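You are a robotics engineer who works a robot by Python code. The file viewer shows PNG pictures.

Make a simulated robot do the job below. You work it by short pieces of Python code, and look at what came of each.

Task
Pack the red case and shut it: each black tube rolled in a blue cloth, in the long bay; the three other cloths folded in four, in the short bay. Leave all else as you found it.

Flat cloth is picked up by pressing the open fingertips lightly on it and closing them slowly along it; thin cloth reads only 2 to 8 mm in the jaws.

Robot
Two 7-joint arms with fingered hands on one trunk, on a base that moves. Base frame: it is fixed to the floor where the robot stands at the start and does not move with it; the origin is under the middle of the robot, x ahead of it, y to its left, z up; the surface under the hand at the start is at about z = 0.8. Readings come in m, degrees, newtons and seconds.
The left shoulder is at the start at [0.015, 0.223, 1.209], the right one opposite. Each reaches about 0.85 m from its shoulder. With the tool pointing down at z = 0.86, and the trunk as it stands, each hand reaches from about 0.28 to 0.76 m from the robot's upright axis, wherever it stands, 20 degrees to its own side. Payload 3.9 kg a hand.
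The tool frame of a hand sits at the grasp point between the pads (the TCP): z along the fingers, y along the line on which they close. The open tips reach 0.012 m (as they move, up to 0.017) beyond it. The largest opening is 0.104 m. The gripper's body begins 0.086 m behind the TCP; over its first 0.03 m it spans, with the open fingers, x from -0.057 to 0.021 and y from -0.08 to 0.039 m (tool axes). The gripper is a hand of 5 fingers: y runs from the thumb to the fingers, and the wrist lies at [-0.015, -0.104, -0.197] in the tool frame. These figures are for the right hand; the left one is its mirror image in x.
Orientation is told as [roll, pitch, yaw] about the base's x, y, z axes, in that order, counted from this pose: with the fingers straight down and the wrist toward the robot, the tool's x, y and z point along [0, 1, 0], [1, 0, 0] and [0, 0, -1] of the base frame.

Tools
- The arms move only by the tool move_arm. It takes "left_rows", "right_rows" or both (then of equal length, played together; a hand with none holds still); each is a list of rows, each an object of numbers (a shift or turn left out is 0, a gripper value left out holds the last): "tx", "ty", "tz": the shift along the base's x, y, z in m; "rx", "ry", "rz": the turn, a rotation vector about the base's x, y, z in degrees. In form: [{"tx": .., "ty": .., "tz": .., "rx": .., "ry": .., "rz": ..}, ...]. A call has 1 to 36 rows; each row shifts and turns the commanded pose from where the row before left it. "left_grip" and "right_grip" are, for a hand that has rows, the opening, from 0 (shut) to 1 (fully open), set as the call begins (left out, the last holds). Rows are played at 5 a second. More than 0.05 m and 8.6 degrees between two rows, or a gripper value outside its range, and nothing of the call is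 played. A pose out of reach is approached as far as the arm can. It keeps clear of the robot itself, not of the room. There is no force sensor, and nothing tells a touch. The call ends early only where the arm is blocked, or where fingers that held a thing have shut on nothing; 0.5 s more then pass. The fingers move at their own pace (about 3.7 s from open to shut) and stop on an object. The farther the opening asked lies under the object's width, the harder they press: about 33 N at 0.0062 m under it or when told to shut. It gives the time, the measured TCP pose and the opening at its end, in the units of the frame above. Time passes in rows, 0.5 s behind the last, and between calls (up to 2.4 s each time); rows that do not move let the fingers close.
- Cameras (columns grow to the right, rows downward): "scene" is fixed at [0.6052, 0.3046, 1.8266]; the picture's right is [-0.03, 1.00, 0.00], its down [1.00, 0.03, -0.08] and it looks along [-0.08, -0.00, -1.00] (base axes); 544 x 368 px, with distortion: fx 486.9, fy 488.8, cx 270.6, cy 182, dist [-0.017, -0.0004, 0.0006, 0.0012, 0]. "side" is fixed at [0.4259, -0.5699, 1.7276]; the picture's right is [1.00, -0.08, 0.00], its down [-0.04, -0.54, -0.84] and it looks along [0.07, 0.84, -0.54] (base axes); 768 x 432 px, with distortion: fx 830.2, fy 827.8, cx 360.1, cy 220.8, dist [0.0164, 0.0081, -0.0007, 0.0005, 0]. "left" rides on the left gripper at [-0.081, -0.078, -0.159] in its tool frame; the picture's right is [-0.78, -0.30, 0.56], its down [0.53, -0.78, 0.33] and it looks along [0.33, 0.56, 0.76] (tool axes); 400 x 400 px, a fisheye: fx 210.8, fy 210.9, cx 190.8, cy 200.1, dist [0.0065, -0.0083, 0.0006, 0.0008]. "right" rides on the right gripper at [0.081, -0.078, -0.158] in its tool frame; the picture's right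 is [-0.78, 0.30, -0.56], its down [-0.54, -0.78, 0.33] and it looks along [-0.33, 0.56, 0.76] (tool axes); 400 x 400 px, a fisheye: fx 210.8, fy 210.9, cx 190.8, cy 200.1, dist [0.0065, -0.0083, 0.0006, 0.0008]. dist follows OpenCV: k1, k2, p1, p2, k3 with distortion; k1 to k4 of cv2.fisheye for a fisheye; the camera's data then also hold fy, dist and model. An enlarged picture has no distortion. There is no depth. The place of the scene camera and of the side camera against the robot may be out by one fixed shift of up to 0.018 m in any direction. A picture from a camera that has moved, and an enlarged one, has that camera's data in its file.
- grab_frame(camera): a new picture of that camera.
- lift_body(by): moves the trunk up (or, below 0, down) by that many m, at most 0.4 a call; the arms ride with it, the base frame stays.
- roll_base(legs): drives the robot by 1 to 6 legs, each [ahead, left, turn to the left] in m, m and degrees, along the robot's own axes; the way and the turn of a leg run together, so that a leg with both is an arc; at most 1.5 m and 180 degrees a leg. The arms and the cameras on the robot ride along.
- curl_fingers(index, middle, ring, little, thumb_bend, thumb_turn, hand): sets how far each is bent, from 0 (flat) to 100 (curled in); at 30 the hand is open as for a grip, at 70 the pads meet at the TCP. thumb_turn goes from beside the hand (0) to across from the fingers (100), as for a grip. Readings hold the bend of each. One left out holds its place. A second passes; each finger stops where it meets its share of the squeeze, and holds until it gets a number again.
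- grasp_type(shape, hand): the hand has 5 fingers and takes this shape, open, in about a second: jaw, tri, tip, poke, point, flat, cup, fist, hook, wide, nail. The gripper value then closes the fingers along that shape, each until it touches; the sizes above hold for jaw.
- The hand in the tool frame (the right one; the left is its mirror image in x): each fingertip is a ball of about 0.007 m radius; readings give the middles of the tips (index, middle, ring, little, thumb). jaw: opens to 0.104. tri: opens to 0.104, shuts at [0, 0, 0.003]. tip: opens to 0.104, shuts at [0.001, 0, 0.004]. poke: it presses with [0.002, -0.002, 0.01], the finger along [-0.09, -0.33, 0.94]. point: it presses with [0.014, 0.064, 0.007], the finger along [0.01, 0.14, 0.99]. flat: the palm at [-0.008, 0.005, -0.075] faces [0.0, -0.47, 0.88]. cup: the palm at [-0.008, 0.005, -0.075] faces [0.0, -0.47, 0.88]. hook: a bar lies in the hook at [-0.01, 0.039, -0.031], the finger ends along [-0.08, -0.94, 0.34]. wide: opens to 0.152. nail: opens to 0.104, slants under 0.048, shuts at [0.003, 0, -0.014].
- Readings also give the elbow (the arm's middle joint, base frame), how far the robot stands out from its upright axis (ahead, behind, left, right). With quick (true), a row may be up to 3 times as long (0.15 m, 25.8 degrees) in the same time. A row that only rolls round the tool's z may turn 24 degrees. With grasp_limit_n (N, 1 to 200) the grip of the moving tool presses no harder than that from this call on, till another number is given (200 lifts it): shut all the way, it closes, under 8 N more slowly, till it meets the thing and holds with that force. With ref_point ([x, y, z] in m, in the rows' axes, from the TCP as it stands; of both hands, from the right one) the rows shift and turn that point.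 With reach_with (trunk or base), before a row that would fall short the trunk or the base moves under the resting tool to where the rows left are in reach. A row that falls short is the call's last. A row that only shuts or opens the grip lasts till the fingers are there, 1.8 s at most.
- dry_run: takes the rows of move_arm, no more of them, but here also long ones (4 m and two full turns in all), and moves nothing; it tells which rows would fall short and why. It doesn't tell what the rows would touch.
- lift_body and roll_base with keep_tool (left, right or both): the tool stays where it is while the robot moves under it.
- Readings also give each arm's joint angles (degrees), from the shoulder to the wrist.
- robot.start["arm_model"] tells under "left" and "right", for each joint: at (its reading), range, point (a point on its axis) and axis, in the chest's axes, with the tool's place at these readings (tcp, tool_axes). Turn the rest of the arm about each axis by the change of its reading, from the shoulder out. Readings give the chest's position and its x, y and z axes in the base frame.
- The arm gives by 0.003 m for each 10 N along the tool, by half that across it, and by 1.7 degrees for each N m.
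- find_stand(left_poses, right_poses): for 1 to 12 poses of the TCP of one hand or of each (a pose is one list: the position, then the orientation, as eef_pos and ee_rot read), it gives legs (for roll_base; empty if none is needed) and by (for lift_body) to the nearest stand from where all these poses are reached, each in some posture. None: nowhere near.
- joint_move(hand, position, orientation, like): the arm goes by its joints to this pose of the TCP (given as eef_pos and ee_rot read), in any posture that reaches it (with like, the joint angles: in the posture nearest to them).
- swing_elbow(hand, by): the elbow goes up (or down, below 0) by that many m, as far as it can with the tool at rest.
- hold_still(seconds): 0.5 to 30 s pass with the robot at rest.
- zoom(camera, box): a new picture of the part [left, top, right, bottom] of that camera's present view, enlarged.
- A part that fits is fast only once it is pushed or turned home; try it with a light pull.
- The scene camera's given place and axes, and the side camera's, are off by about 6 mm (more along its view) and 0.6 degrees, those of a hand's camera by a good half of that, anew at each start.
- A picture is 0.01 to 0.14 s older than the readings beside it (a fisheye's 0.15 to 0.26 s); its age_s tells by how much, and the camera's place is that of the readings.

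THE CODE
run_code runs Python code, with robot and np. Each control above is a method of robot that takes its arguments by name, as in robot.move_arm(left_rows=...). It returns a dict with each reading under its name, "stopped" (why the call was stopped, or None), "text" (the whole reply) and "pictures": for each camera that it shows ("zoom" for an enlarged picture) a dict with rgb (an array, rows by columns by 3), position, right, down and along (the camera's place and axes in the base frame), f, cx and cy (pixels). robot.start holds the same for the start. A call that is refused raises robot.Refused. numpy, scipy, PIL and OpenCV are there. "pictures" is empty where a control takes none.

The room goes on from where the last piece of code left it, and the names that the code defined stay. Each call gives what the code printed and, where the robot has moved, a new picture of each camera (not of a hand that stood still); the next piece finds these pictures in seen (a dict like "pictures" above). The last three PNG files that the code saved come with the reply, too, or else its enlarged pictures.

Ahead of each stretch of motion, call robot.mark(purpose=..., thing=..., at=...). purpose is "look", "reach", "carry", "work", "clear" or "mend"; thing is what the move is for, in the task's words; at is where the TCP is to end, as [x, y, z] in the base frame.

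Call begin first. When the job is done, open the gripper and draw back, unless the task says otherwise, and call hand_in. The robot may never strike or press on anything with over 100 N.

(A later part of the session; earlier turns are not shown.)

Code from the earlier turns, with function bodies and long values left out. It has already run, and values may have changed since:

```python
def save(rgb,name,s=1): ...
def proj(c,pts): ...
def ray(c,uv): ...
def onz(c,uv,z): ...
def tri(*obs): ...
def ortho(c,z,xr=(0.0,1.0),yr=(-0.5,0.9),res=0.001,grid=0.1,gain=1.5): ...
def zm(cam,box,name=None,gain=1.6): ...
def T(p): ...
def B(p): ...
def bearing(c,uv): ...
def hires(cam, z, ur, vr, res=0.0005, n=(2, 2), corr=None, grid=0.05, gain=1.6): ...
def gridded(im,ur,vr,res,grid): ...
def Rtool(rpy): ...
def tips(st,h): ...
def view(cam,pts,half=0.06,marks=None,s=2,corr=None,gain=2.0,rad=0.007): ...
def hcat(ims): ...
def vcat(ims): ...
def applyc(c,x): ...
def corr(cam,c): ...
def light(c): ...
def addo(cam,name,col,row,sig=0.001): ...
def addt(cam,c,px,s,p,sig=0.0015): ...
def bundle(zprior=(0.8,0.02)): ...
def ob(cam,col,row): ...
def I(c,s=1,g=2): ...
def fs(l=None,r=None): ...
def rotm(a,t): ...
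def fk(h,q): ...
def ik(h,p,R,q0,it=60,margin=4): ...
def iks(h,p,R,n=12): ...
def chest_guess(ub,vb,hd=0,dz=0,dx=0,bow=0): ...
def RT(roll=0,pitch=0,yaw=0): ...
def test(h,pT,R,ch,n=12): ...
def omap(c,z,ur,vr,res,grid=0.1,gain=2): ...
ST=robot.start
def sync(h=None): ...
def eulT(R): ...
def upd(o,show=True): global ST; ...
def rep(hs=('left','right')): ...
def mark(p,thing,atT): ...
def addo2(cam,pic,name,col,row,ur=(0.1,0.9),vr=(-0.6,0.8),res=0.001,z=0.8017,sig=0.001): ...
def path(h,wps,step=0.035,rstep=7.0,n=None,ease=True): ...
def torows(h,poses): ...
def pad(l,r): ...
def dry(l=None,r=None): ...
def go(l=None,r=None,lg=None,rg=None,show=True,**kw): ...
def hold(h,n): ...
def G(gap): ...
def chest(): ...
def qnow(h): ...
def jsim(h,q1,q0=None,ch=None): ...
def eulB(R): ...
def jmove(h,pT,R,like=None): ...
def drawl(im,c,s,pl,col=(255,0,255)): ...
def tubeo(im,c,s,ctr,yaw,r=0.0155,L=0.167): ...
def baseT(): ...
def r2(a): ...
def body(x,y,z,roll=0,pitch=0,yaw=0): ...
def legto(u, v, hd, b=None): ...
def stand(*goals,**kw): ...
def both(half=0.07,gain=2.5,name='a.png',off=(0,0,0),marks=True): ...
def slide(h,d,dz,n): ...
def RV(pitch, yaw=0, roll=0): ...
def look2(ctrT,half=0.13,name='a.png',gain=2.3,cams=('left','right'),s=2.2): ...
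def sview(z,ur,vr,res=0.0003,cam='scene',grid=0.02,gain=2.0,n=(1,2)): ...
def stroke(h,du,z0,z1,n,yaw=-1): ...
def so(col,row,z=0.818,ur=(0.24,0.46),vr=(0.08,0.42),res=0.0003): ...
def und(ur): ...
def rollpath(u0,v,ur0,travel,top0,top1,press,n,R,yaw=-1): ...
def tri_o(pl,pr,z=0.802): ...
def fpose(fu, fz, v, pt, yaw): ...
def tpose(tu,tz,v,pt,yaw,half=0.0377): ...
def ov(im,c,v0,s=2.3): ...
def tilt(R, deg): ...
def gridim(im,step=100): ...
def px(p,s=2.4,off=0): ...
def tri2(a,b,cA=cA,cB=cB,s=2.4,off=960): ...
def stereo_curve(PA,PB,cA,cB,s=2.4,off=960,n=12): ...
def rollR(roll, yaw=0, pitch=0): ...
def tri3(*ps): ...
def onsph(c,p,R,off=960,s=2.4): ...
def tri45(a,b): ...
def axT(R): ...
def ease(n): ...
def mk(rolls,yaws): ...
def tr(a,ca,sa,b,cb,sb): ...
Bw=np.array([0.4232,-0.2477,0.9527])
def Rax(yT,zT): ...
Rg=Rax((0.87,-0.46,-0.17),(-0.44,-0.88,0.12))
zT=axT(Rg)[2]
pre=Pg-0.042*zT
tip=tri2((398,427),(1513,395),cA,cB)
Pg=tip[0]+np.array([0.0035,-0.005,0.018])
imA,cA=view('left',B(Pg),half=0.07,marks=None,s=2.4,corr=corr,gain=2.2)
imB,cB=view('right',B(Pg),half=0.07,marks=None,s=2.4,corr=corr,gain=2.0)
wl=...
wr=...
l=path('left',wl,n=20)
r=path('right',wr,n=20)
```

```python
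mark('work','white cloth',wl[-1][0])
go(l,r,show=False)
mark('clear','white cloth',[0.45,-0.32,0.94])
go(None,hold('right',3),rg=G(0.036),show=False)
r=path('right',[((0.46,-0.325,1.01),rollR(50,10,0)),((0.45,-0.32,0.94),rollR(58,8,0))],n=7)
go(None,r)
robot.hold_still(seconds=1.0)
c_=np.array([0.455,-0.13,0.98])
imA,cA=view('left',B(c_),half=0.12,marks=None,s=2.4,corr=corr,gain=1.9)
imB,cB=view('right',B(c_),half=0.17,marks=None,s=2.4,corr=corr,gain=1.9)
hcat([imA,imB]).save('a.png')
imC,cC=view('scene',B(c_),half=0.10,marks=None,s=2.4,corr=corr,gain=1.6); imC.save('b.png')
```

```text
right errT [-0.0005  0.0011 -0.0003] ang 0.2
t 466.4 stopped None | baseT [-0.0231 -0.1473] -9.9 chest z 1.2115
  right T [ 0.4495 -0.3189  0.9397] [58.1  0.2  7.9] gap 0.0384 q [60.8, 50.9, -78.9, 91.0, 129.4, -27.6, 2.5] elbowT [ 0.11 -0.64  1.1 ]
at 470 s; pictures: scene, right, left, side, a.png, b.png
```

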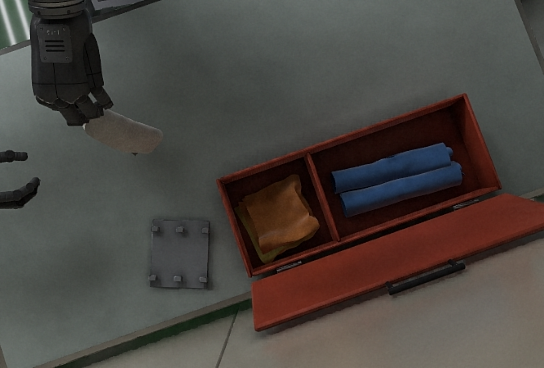

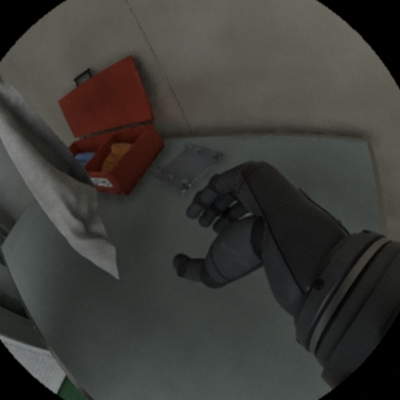

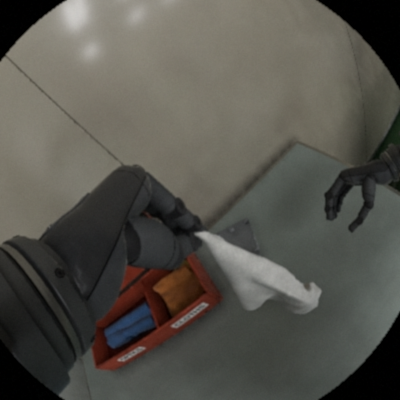

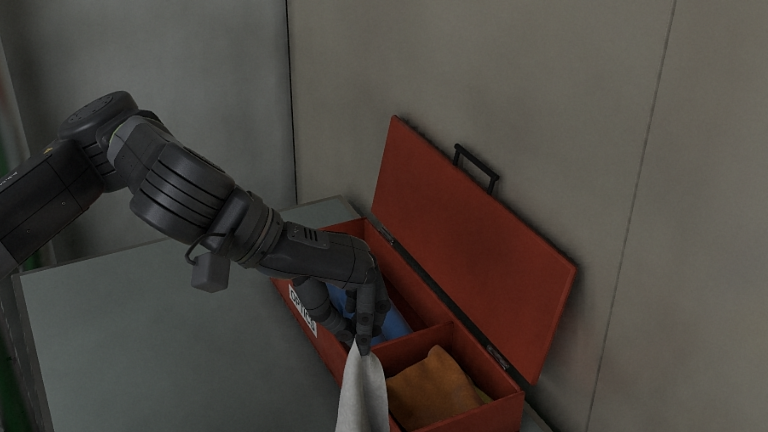

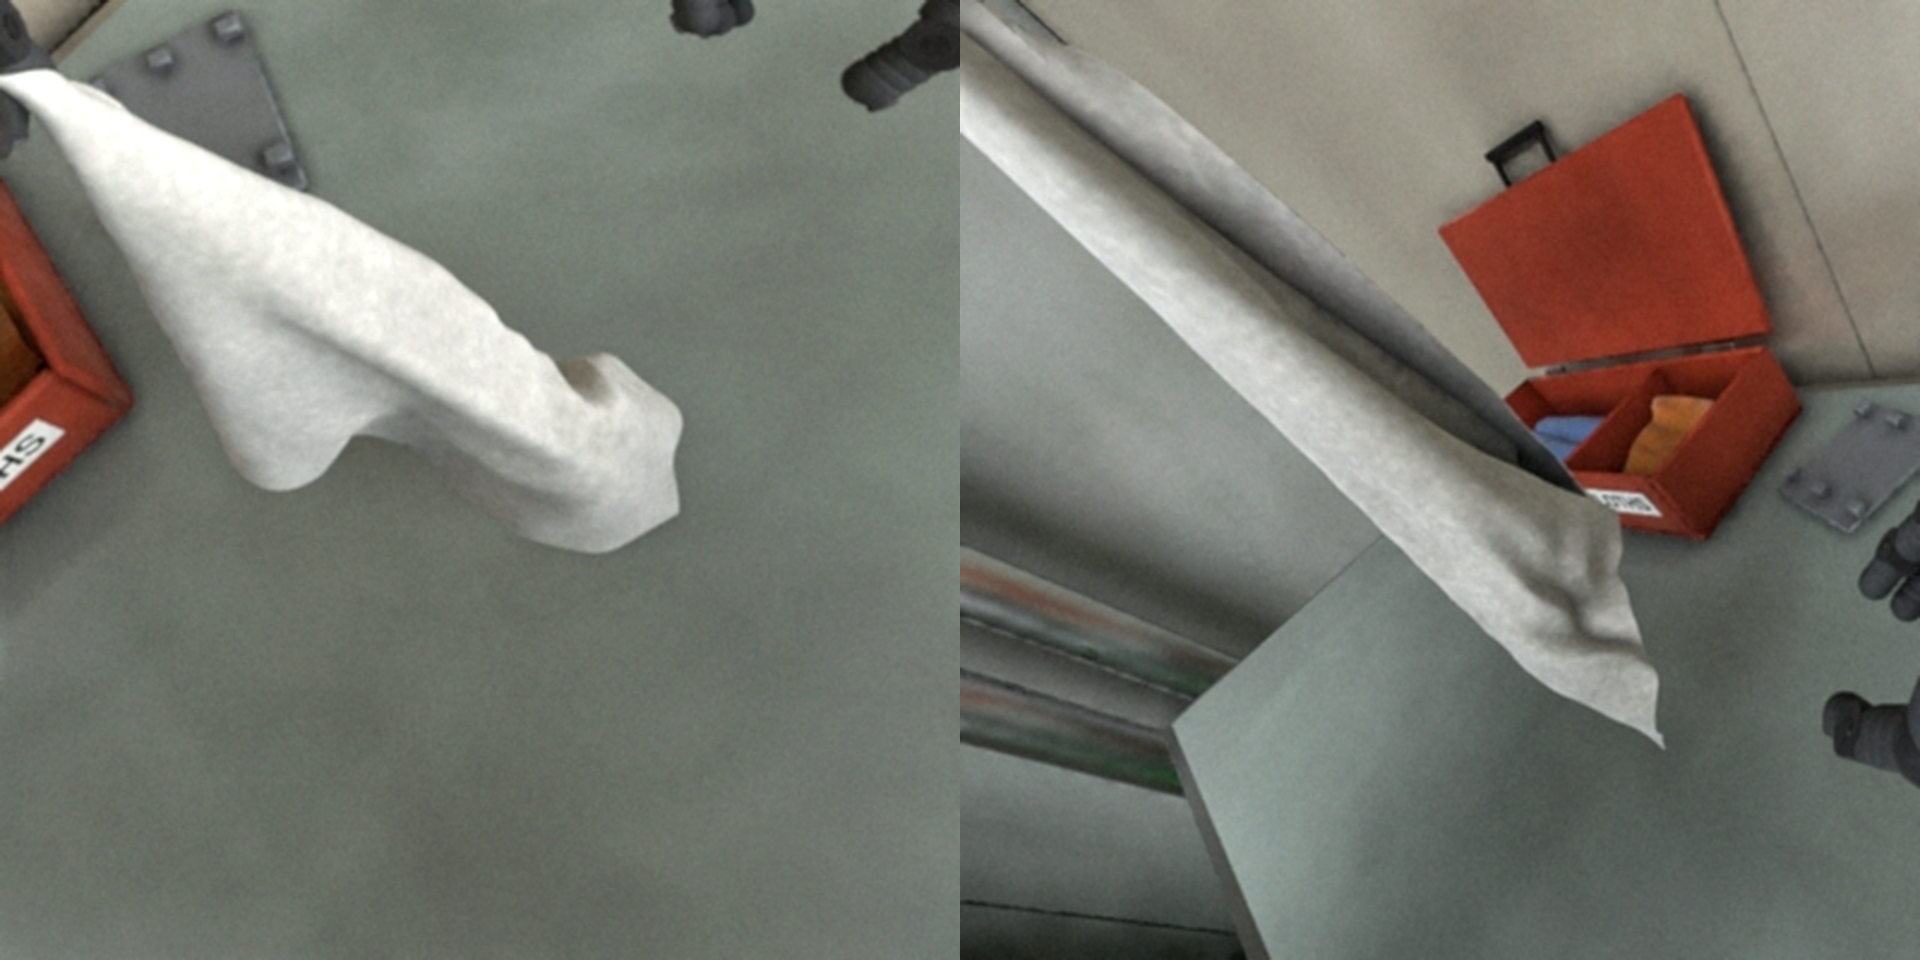

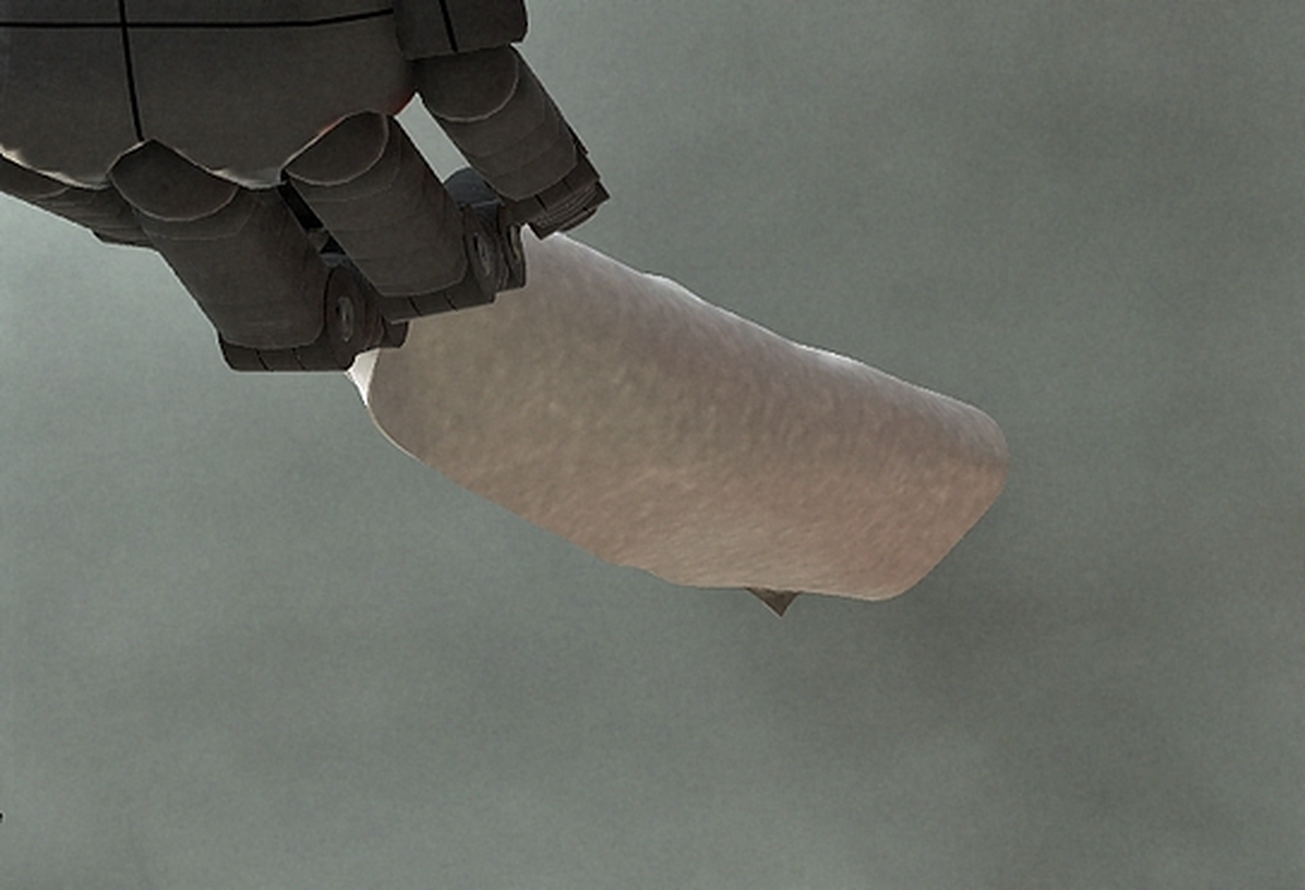

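```python
for z in (0.92,0.94,0.96): print(np.round(T(onz(cC,px((782,617)),z)),3))
c_=np.array([0.47,-0.125,0.96])
imA,cA=view('side',B(c_+[0,0,0.14]),half=0.10,marks=None,s=1.5,corr=corr,gain=2.0)
imB,cB=view('right',B(c_),half=0.08,marks=None,s=2.4,corr=corr,gain=2.6)
imA.save('b.png'); imB.save('a.png')
for z in (0.92,0.94,0.96): print(np.round(np.array(proj(cB,onz(cC,px((782,617)),z)))*2.4))
print(np.round(T(cB['position']),3))
```

```text
[[ 0.484 -0.13   0.92 ]]
[[ 0.488 -0.125  0.94 ]]
[[ 0.493 -0.121  0.96 ]]
[[750. 572.]]
[[691. 499.]]
[[628. 422.]]
[ 0.381 -0.422  1.096]
at 472 s; pictures: b.png, a.png
```

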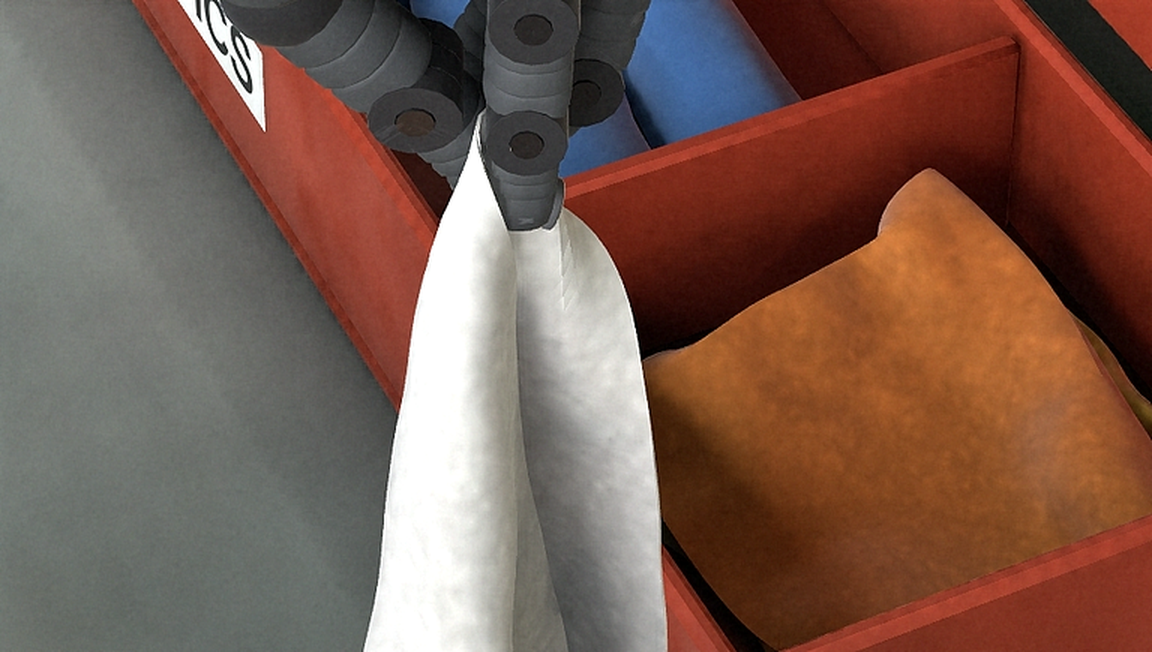

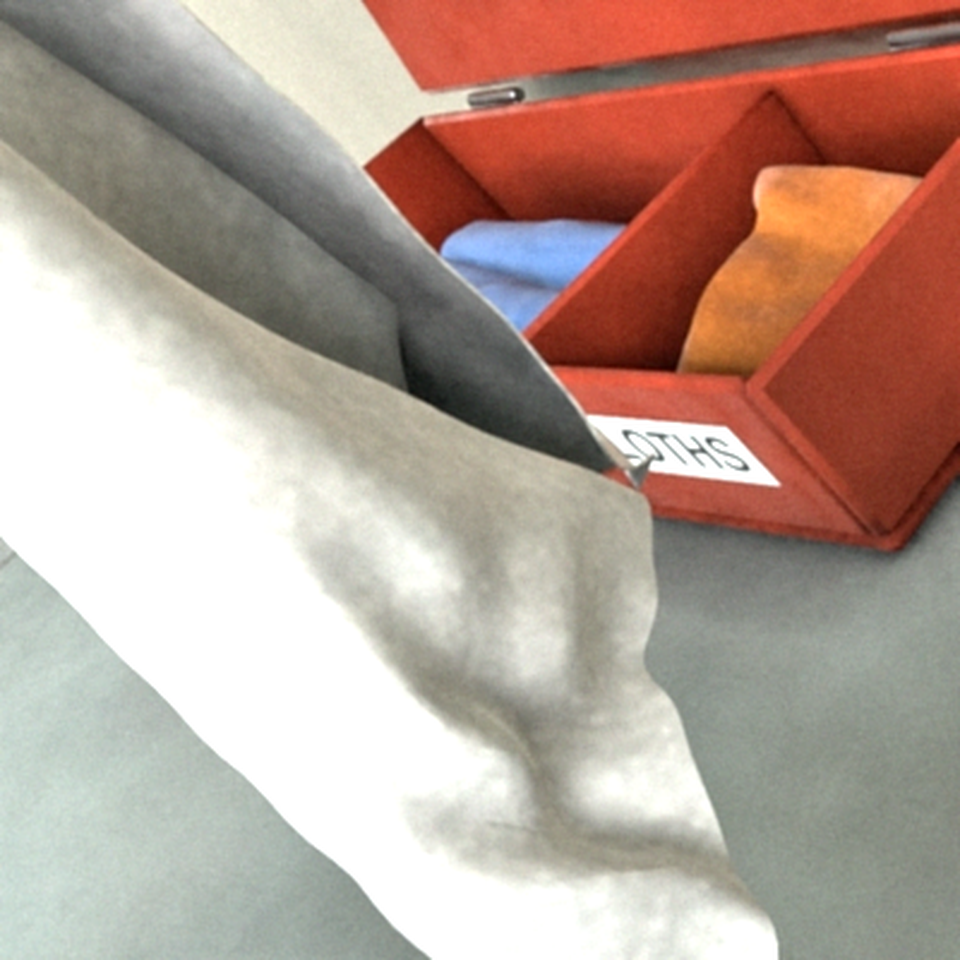

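```python
c_=np.array([0.455,-0.14,0.93])
imA,cA=view('left',B(c_),half=0.08,marks=None,s=2.4,corr=corr,gain=1.7)
imB,cB=view('right',B(c_),half=0.11,marks=None,s=2.4,corr=corr,gain=2.0)
imC,cC=view('scene',B(c_+[0,0.02,0.02]),half=0.07,marks=None,s=2.4,corr=corr,gain=1.9); imC.save('b.png')
hcat([imA,imB]).save('a.png')
for c in (cA,cB,cC): print(np.round(np.array(proj(c,np.array([B([0.491,-0.123,0.951])])))*2.4))
```

```text
[[189. 289.]]
[[588. 321.]]
[[717. 684.]]
at 472 s; pictures: b.png, a.png
```

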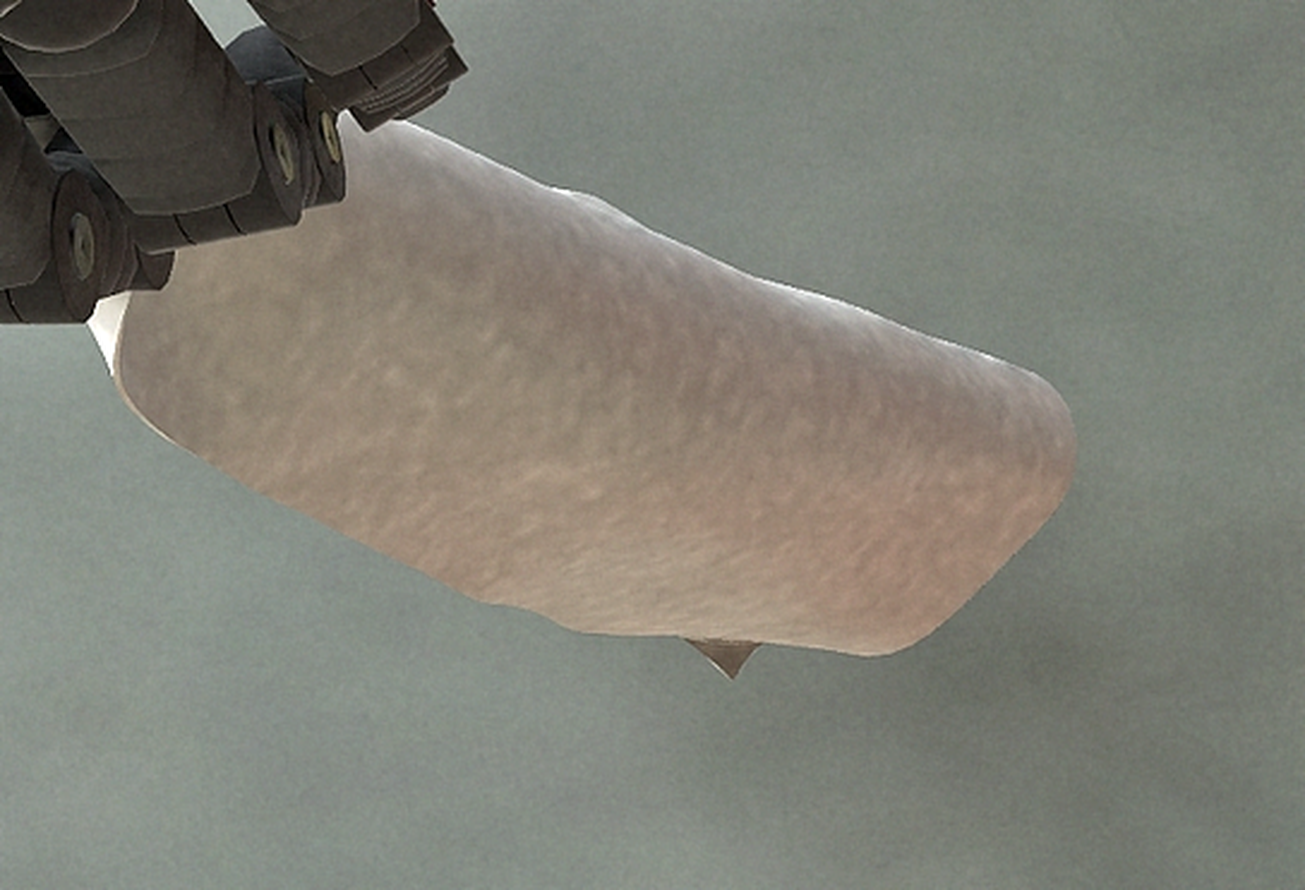

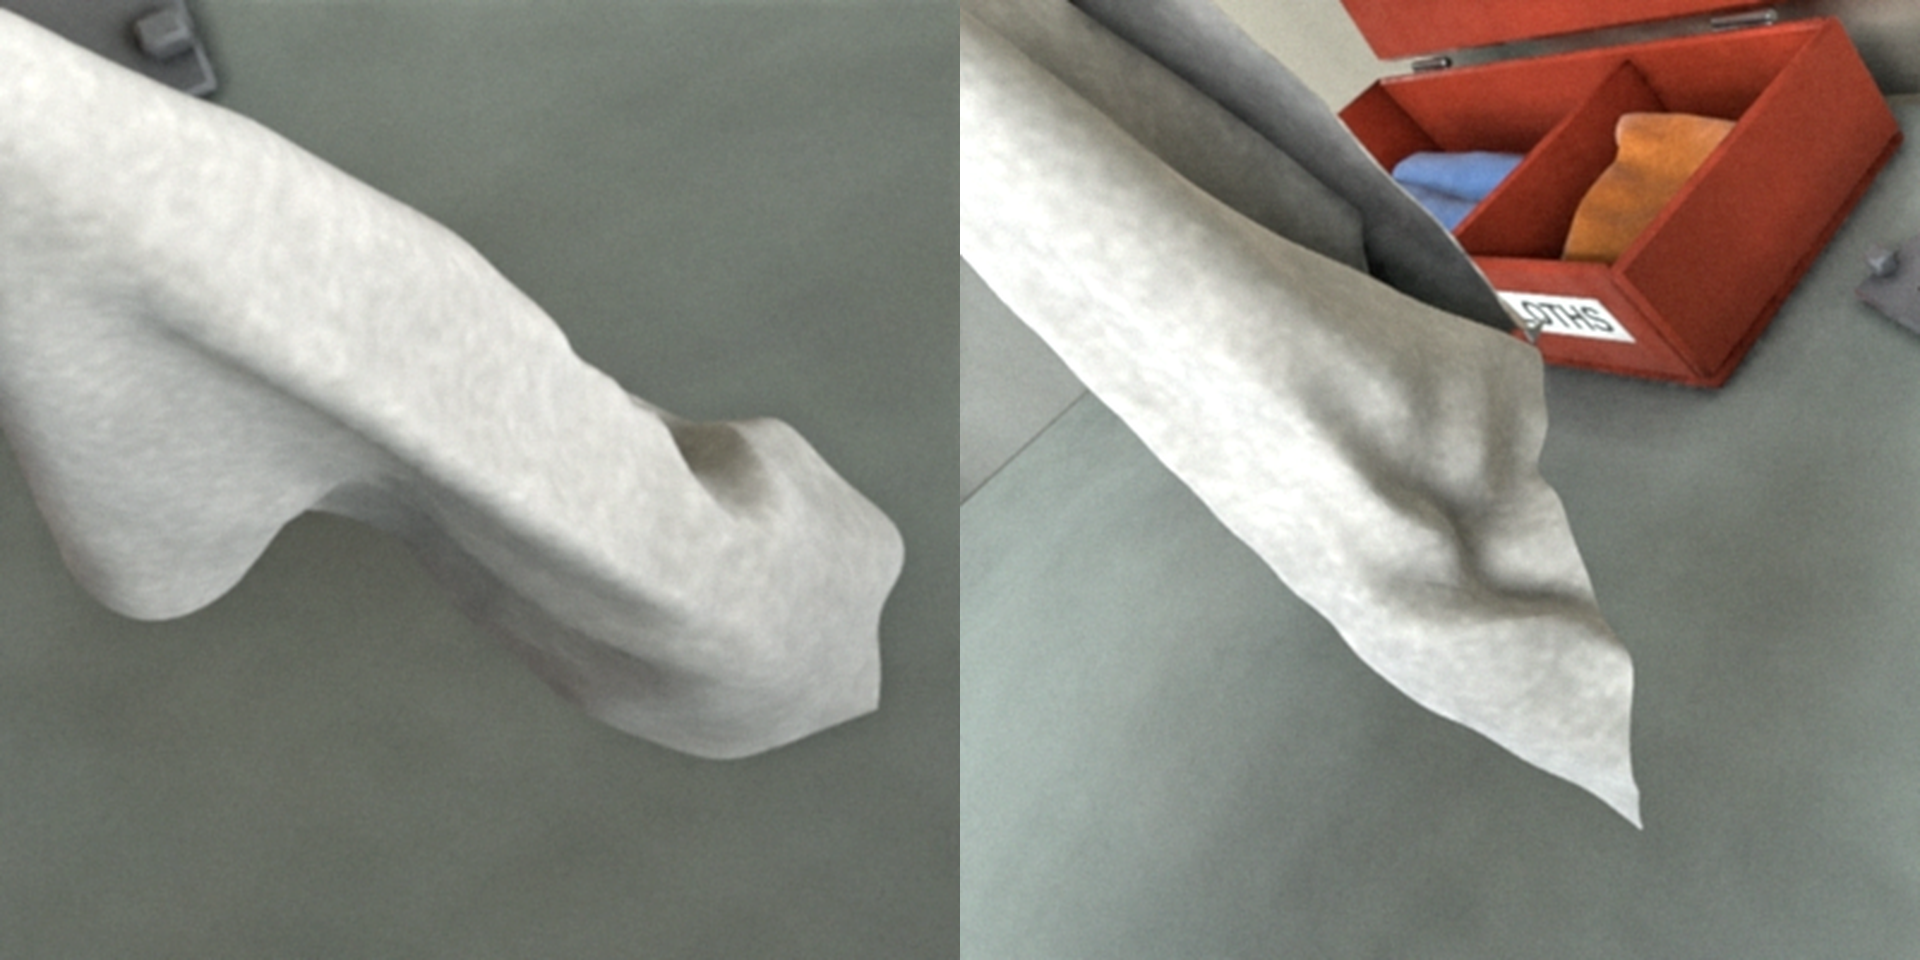

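```python
print('A',tri2((878,709),(1642,829),cA,cB))
print('k',tri2((903,550),(1632,660),cA,cB))
for p in [(1540,350),(1545,420),(1540,468),(1558,500)]:
    print(p,tri2((775,420),p,cA,cB),tri2((640,400),p,cA,cB))
print('D',tri2((733,680),(1548,321),cC,cB))
print(stereo_curve([(180,445),(330,525),(480,600),(570,630),(685,638)],[(1180,-30),(1240,30),(1330,110),(1400,180),(1460,247),(1490,290),(1530,335)],cC,cB,n=8))
print('inner edge',[np.round(T(onz(cB,px((1360,212),2.4,960),z))[0],3) for z in (0.96,0.97,0.98)])
```

```text
A (array([ 0.3823, -0.1683,  0.8468]), [0.0004, 0.0004])
k (array([ 0.4027, -0.1915,  0.9041]), [0.0135, 0.0135])
(1540, 350) (array([ 0.4292, -0.1928,  0.9783]), [0.0291, 0.0291]) (array([ 0.4402, -0.1782,  0.9709]), [0.0235, 0.0235])
(1545, 420) (array([ 0.4255, -0.1912,  0.9657]), [0.0224, 0.0224]) (array([ 0.4363, -0.1765,  0.9577]), [0.0161, 0.0161])
(1540, 468) (array([ 0.4219, -0.1902,  0.9586]), [0.0172, 0.0172]) (array([ 0.4324, -0.1756,  0.9507]), [0.0105, 0.0105])
(1558, 500) (array([ 0.4214, -0.1904,  0.9499]), [0.0147, 0.0147]) (array([ 0.4319, -0.1756,  0.9414]), [0.0077, 0.0077])
D (array([ 0.4913, -0.1209,  0.9502]), [0.0004, 0.0004])
[[ 0.4709 -0.1531  1.0736  0.0136]
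 [ 0.4759 -0.1458  1.0725  0.009 ]
 [ 0.4809 -0.1385  1.0714  0.0044]
 [ 0.4858 -0.131   1.0704  0.0002]
 [ 0.4865 -0.1312  1.0425  0.    ]
 [ 0.4878 -0.1291  1.0187  0.    ]
 [ 0.4884 -0.1251  0.9971  0.    ]
 [ 0.491  -0.1168  0.9887  0.    ]]
inner edge [array([0.529, 0.042, 0.96 ]), array([0.518, 0.008, 0.97 ]), array([ 0.507, -0.026,  0.98 ])]
at 472 s; pictures: none, as the robot has not moved
```

```python
sync()
l=path('left',[((0.455,-0.12,1.19),rollR(-4,-55,-10))],n=9)
r=path('right',[((0.445,-0.255,0.955),rollR(62,-12,0))],n=9)
if dry(l,r):
    mark('reach','white cloth corner',[0.48,-0.15,0.965])
    go(l,r)
    robot.hold_still(seconds=1.0)
    c_=np.array([0.47,-0.14,0.965])
    imB,cB=view('right',B(c_),half=0.09,marks=None,s=2.4,corr=corr,gain=2.4)
    imA,cA=view('left',B(c_),half=0.08,marks=None,s=2.4,corr=corr,gain=1.7)
    imC,cC=view('scene',B(c_+[0,0.02,0.02]),half=0.07,marks=None,s=2.4,corr=corr,gain=1.9); imC.save('b.png')
    hcat([imA,imB]).save('a.png')
```

```text
DRY 9 rows: every row is in reach
   left errT [0.001 0.001 0.   ] ang 0.5
   right errT [ 0.0001  0.0013 -0.0001] ang 0.3
t 474.6 stopped None | baseT [-0.0231 -0.1473] -9.9 chest z 1.2121
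  left T [ 0.456 -0.119  1.19 ] [ -4.5 -10.  -54. ] gap 0.0 q [96.9, 49.4, -68.6, 108.4, 92.1, -67.0, 19.2] elbowT [0.29 0.27 1.24]
  right T [ 0.4451 -0.2537  0.9549] [ 62.   -0.3 -12.1] gap 0.0384 q [96.7, 40.3, -132.9, 110.8, 139.7, 27.4, 24.2] elbowT [ 0.18 -0.61  1.22]
at 476 s; pictures: scene, right, left, side, b.png, a.png
```

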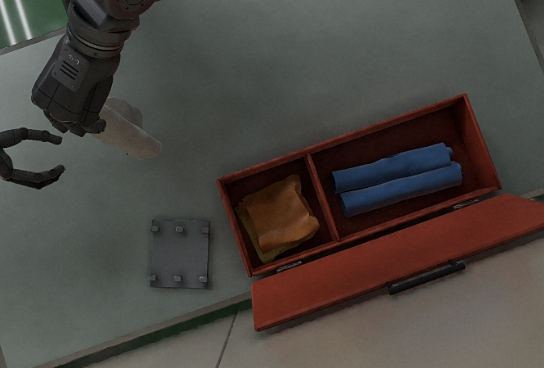

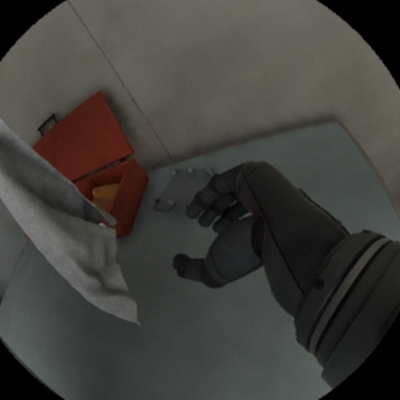

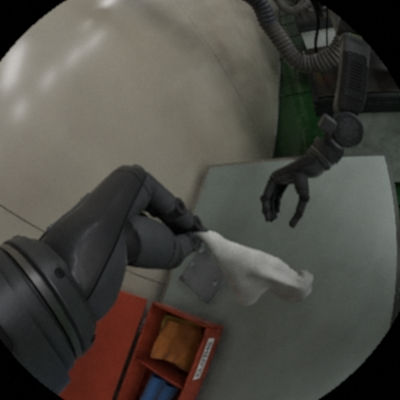

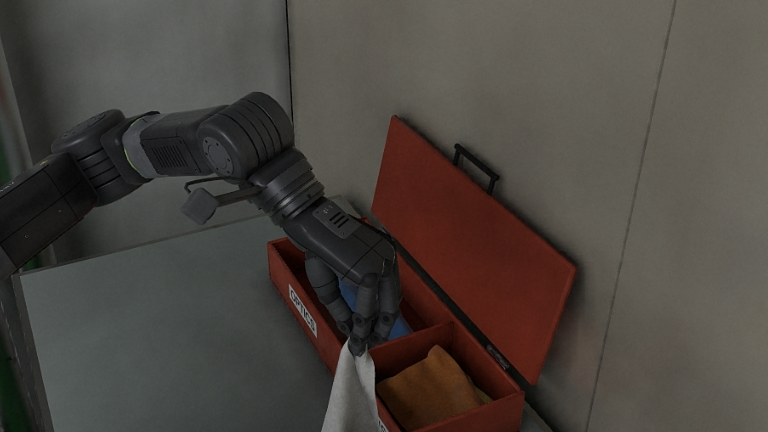

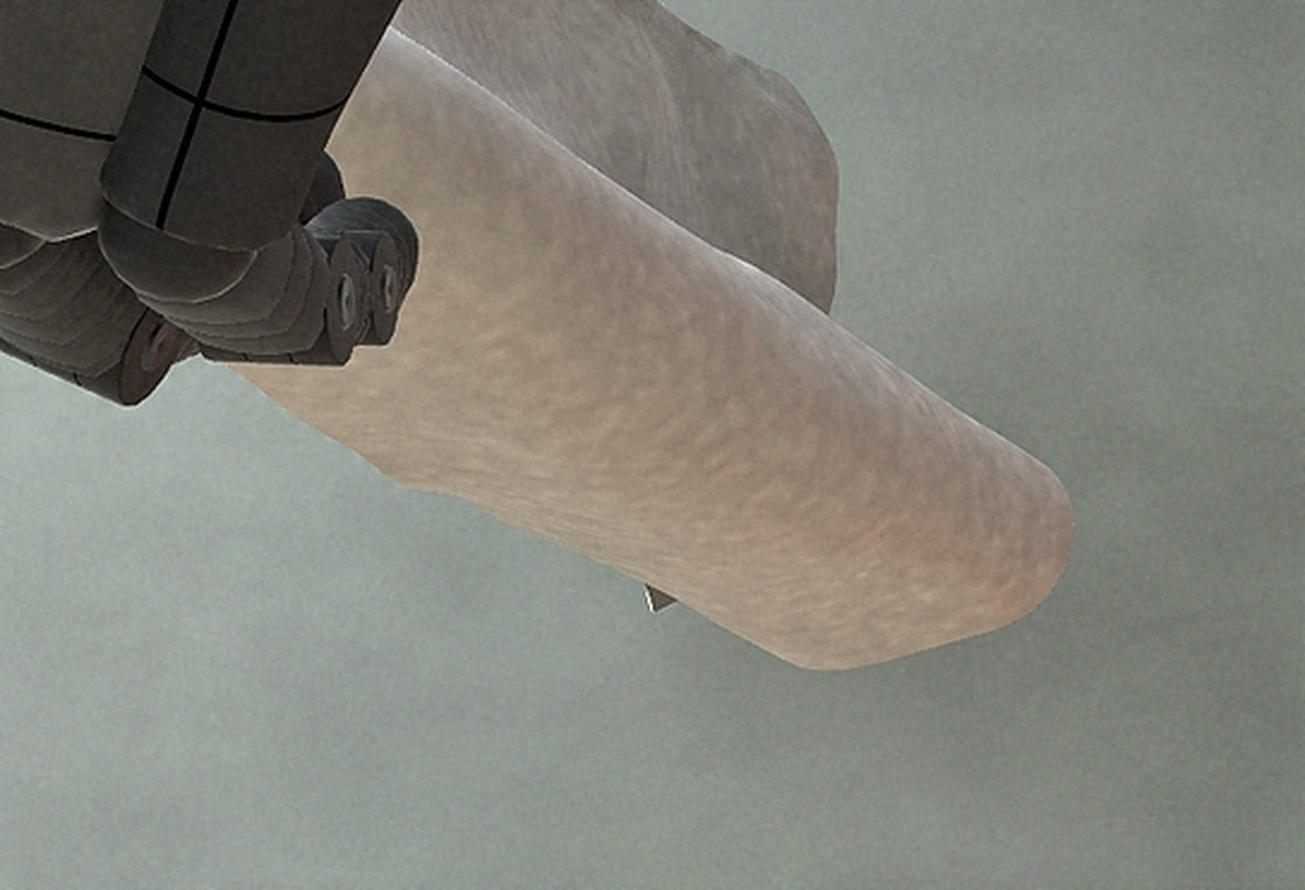

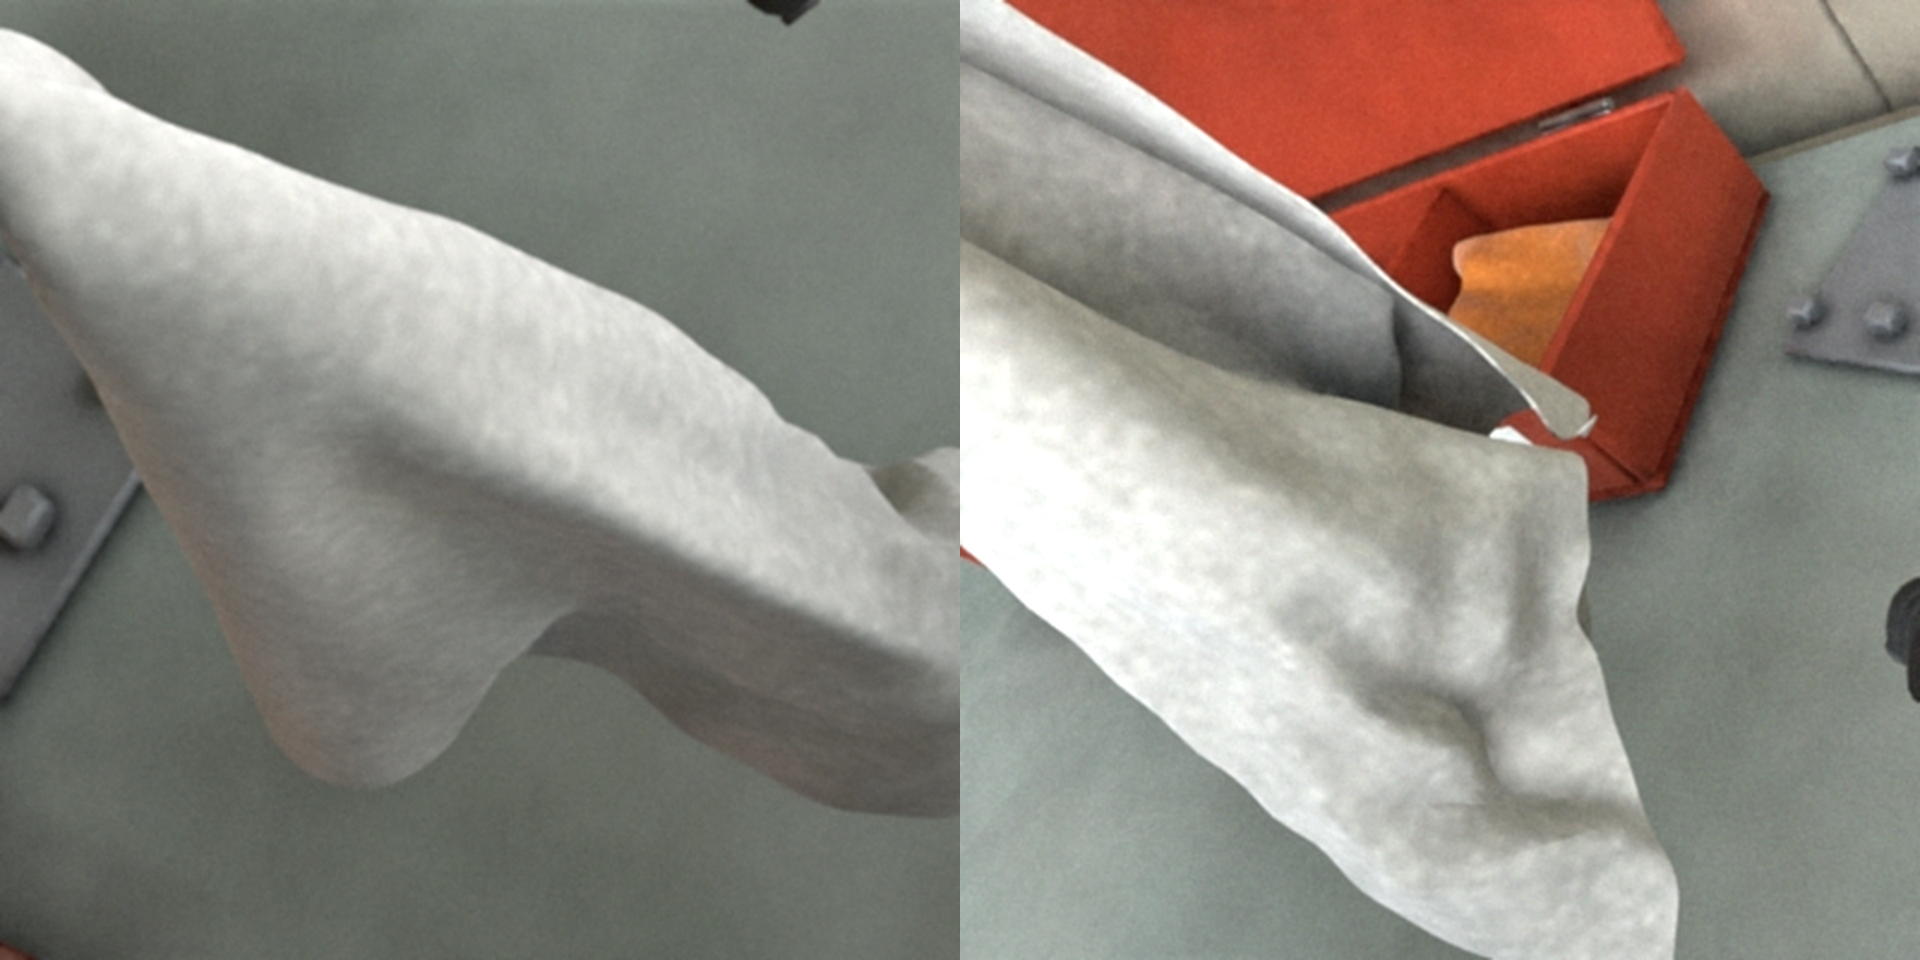

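```python
Dw=tri2((655,611),(1595,416),cC,cB); print('D',Dw)
print(np.round(T(cB['position']),3))
print(stereo_curve([(240,370),(330,437),(400,484),(450,494)],[(1100,60),(1220,150),(1320,210),(1380,272),(1440,318),(1480,345),(1520,388)],cC,cB,n=6))
for p in [(1565,436),(1535,405),(1480,345),(1400,290),(1585,460),(1450,420),(1350,395),(1392,292)]:
    o=T(cB['position']); q=T(onz(cB,px(p,2.4,960),0.9))[0]; d=q-o
    print(p,[np.round(o+d*(v-o[1])/d[1],3) for v in (-0.16,-0.14,-0.12)])
imB2,cB2=view('right',B(Dw[0]+[-0.008,0,0.008]),half=0.04,marks=None,s=2.4,corr=corr,gain=2.6); imB2.save('a.png')
```

```text
D (array([ 0.4852, -0.1353,  0.9523]), [0.0004, 0.0004])
[ 0.343 -0.337  1.104]
[[ 0.4653 -0.1477  1.0796  0.004 ]
 [ 0.4695 -0.1435  1.0788  0.0014]
 [ 0.4719 -0.1419  1.0697  0.    ]
 [ 0.4728 -0.1429  1.052   0.    ]
 [ 0.4756 -0.1415  1.0417  0.    ]
 [ 0.4793 -0.1354  1.0422  0.    ]]
(1565, 436) [array([ 0.459, -0.16 ,  0.976]), array([ 0.472, -0.14 ,  0.961]), array([ 0.486, -0.12 ,  0.947])]
(1535, 405) [array([ 0.461, -0.16 ,  0.986]), array([ 0.474, -0.14 ,  0.973]), array([ 0.487, -0.12 ,  0.959])]
(1480, 345) [array([ 0.463, -0.16 ,  1.004]), array([ 0.477, -0.14 ,  0.992]), array([ 0.491, -0.12 ,  0.981])]
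(1400, 290) [array([ 0.462, -0.16 ,  1.023]), array([ 0.475, -0.14 ,  1.014]), array([ 0.488, -0.12 ,  1.005])]
(1585, 460) [array([ 0.458, -0.16 ,  0.969]), array([ 0.471, -0.14 ,  0.953]), array([ 0.484, -0.12 ,  0.938])]
(1450, 420) [array([ 0.446, -0.16 ,  1.001]), array([ 0.458, -0.14 ,  0.99 ]), array([ 0.47 , -0.12 ,  0.978])]
(1350, 395) [array([ 0.439, -0.16 ,  1.021]), array([ 0.449, -0.14 ,  1.011]), array([ 0.46 , -0.12 ,  1.002])]
(1392, 292) [array([ 0.46 , -0.16 ,  1.024]), array([ 0.473, -0.14 ,  1.015]), array([ 0.487, -0.12 ,  1.006])]
at 476 s; pictures: a.png
```

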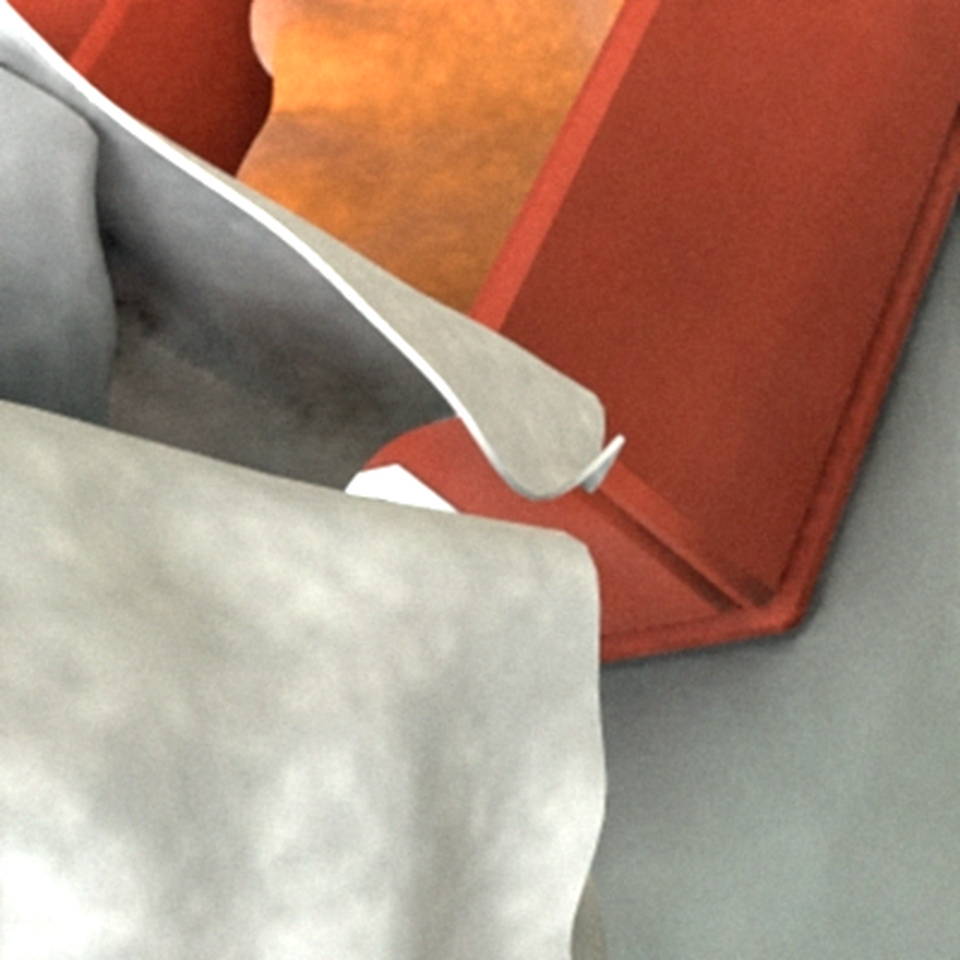

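```python
sync()
o=T(cB['position']); q=T(onz(cB,px((1432,365),2.4,960),0.9))[0]; d=q-o; ent=o+d*(-0.129-o[1])/d[1]; d/=np.linalg.norm(d)
print(ent,d)
Rr_=rollR(60,-16); xT,yT,zT=axT(Rr_)
def tcp_from_thumb(t): return np.array(t)+0.020*yT-0.003*zT
pre=tcp_from_thumb(ent-0.04*d)
r=path('right',[(pre+[-0.012,-0.035,-0.008],Rr_),(pre,Rr_)],n=7)
if dry(None,r):
    go(None,r,rg=G(0.026))
    imB,cB=view('right',B(ent+[0,0,-0.015]),half=0.06,marks=None,s=2.4,corr=corr,gain=2.4)
    imC,cC=view('scene',B(ent+[0,0,-0.015]),half=0.06,marks=None,s=2.4,corr=corr,gain=1.9); imC.save('b.png')
    imB.save('a.png')
    print([np.round(T(p),4) for p in tips(ST,'right')])
```

```text
[ 0.4725 -0.129   0.9938] [ 0.482   0.774  -0.4106]
DRY 7 rows: every row is in reach
   right errT [ 0.0005 -0.0001  0.0003] ang 0.5
t 477.7 stopped None | baseT [-0.0231 -0.1473] -9.9 chest z 1.2111
  right T [ 0.4722 -0.1681  1.012 ] [ 60.3   0.1 -15.6] gap 0.0265 q [113.2, 17.6, -140.4, 111.9, 163.4, 38.3, 28.4] elbowT [ 0.24 -0.5   1.32]
[array([ 0.4928, -0.167 ,  1.0152]), array([ 0.4915, -0.1756,  1.0001]), array([ 0.489 , -0.1867,  0.9891]), array([ 0.486 , -0.2038,  0.9806]), array([ 0.4529, -0.1595,  1.0107])]
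at 478 s; pictures: scene, right, side, b.png, a.png
```

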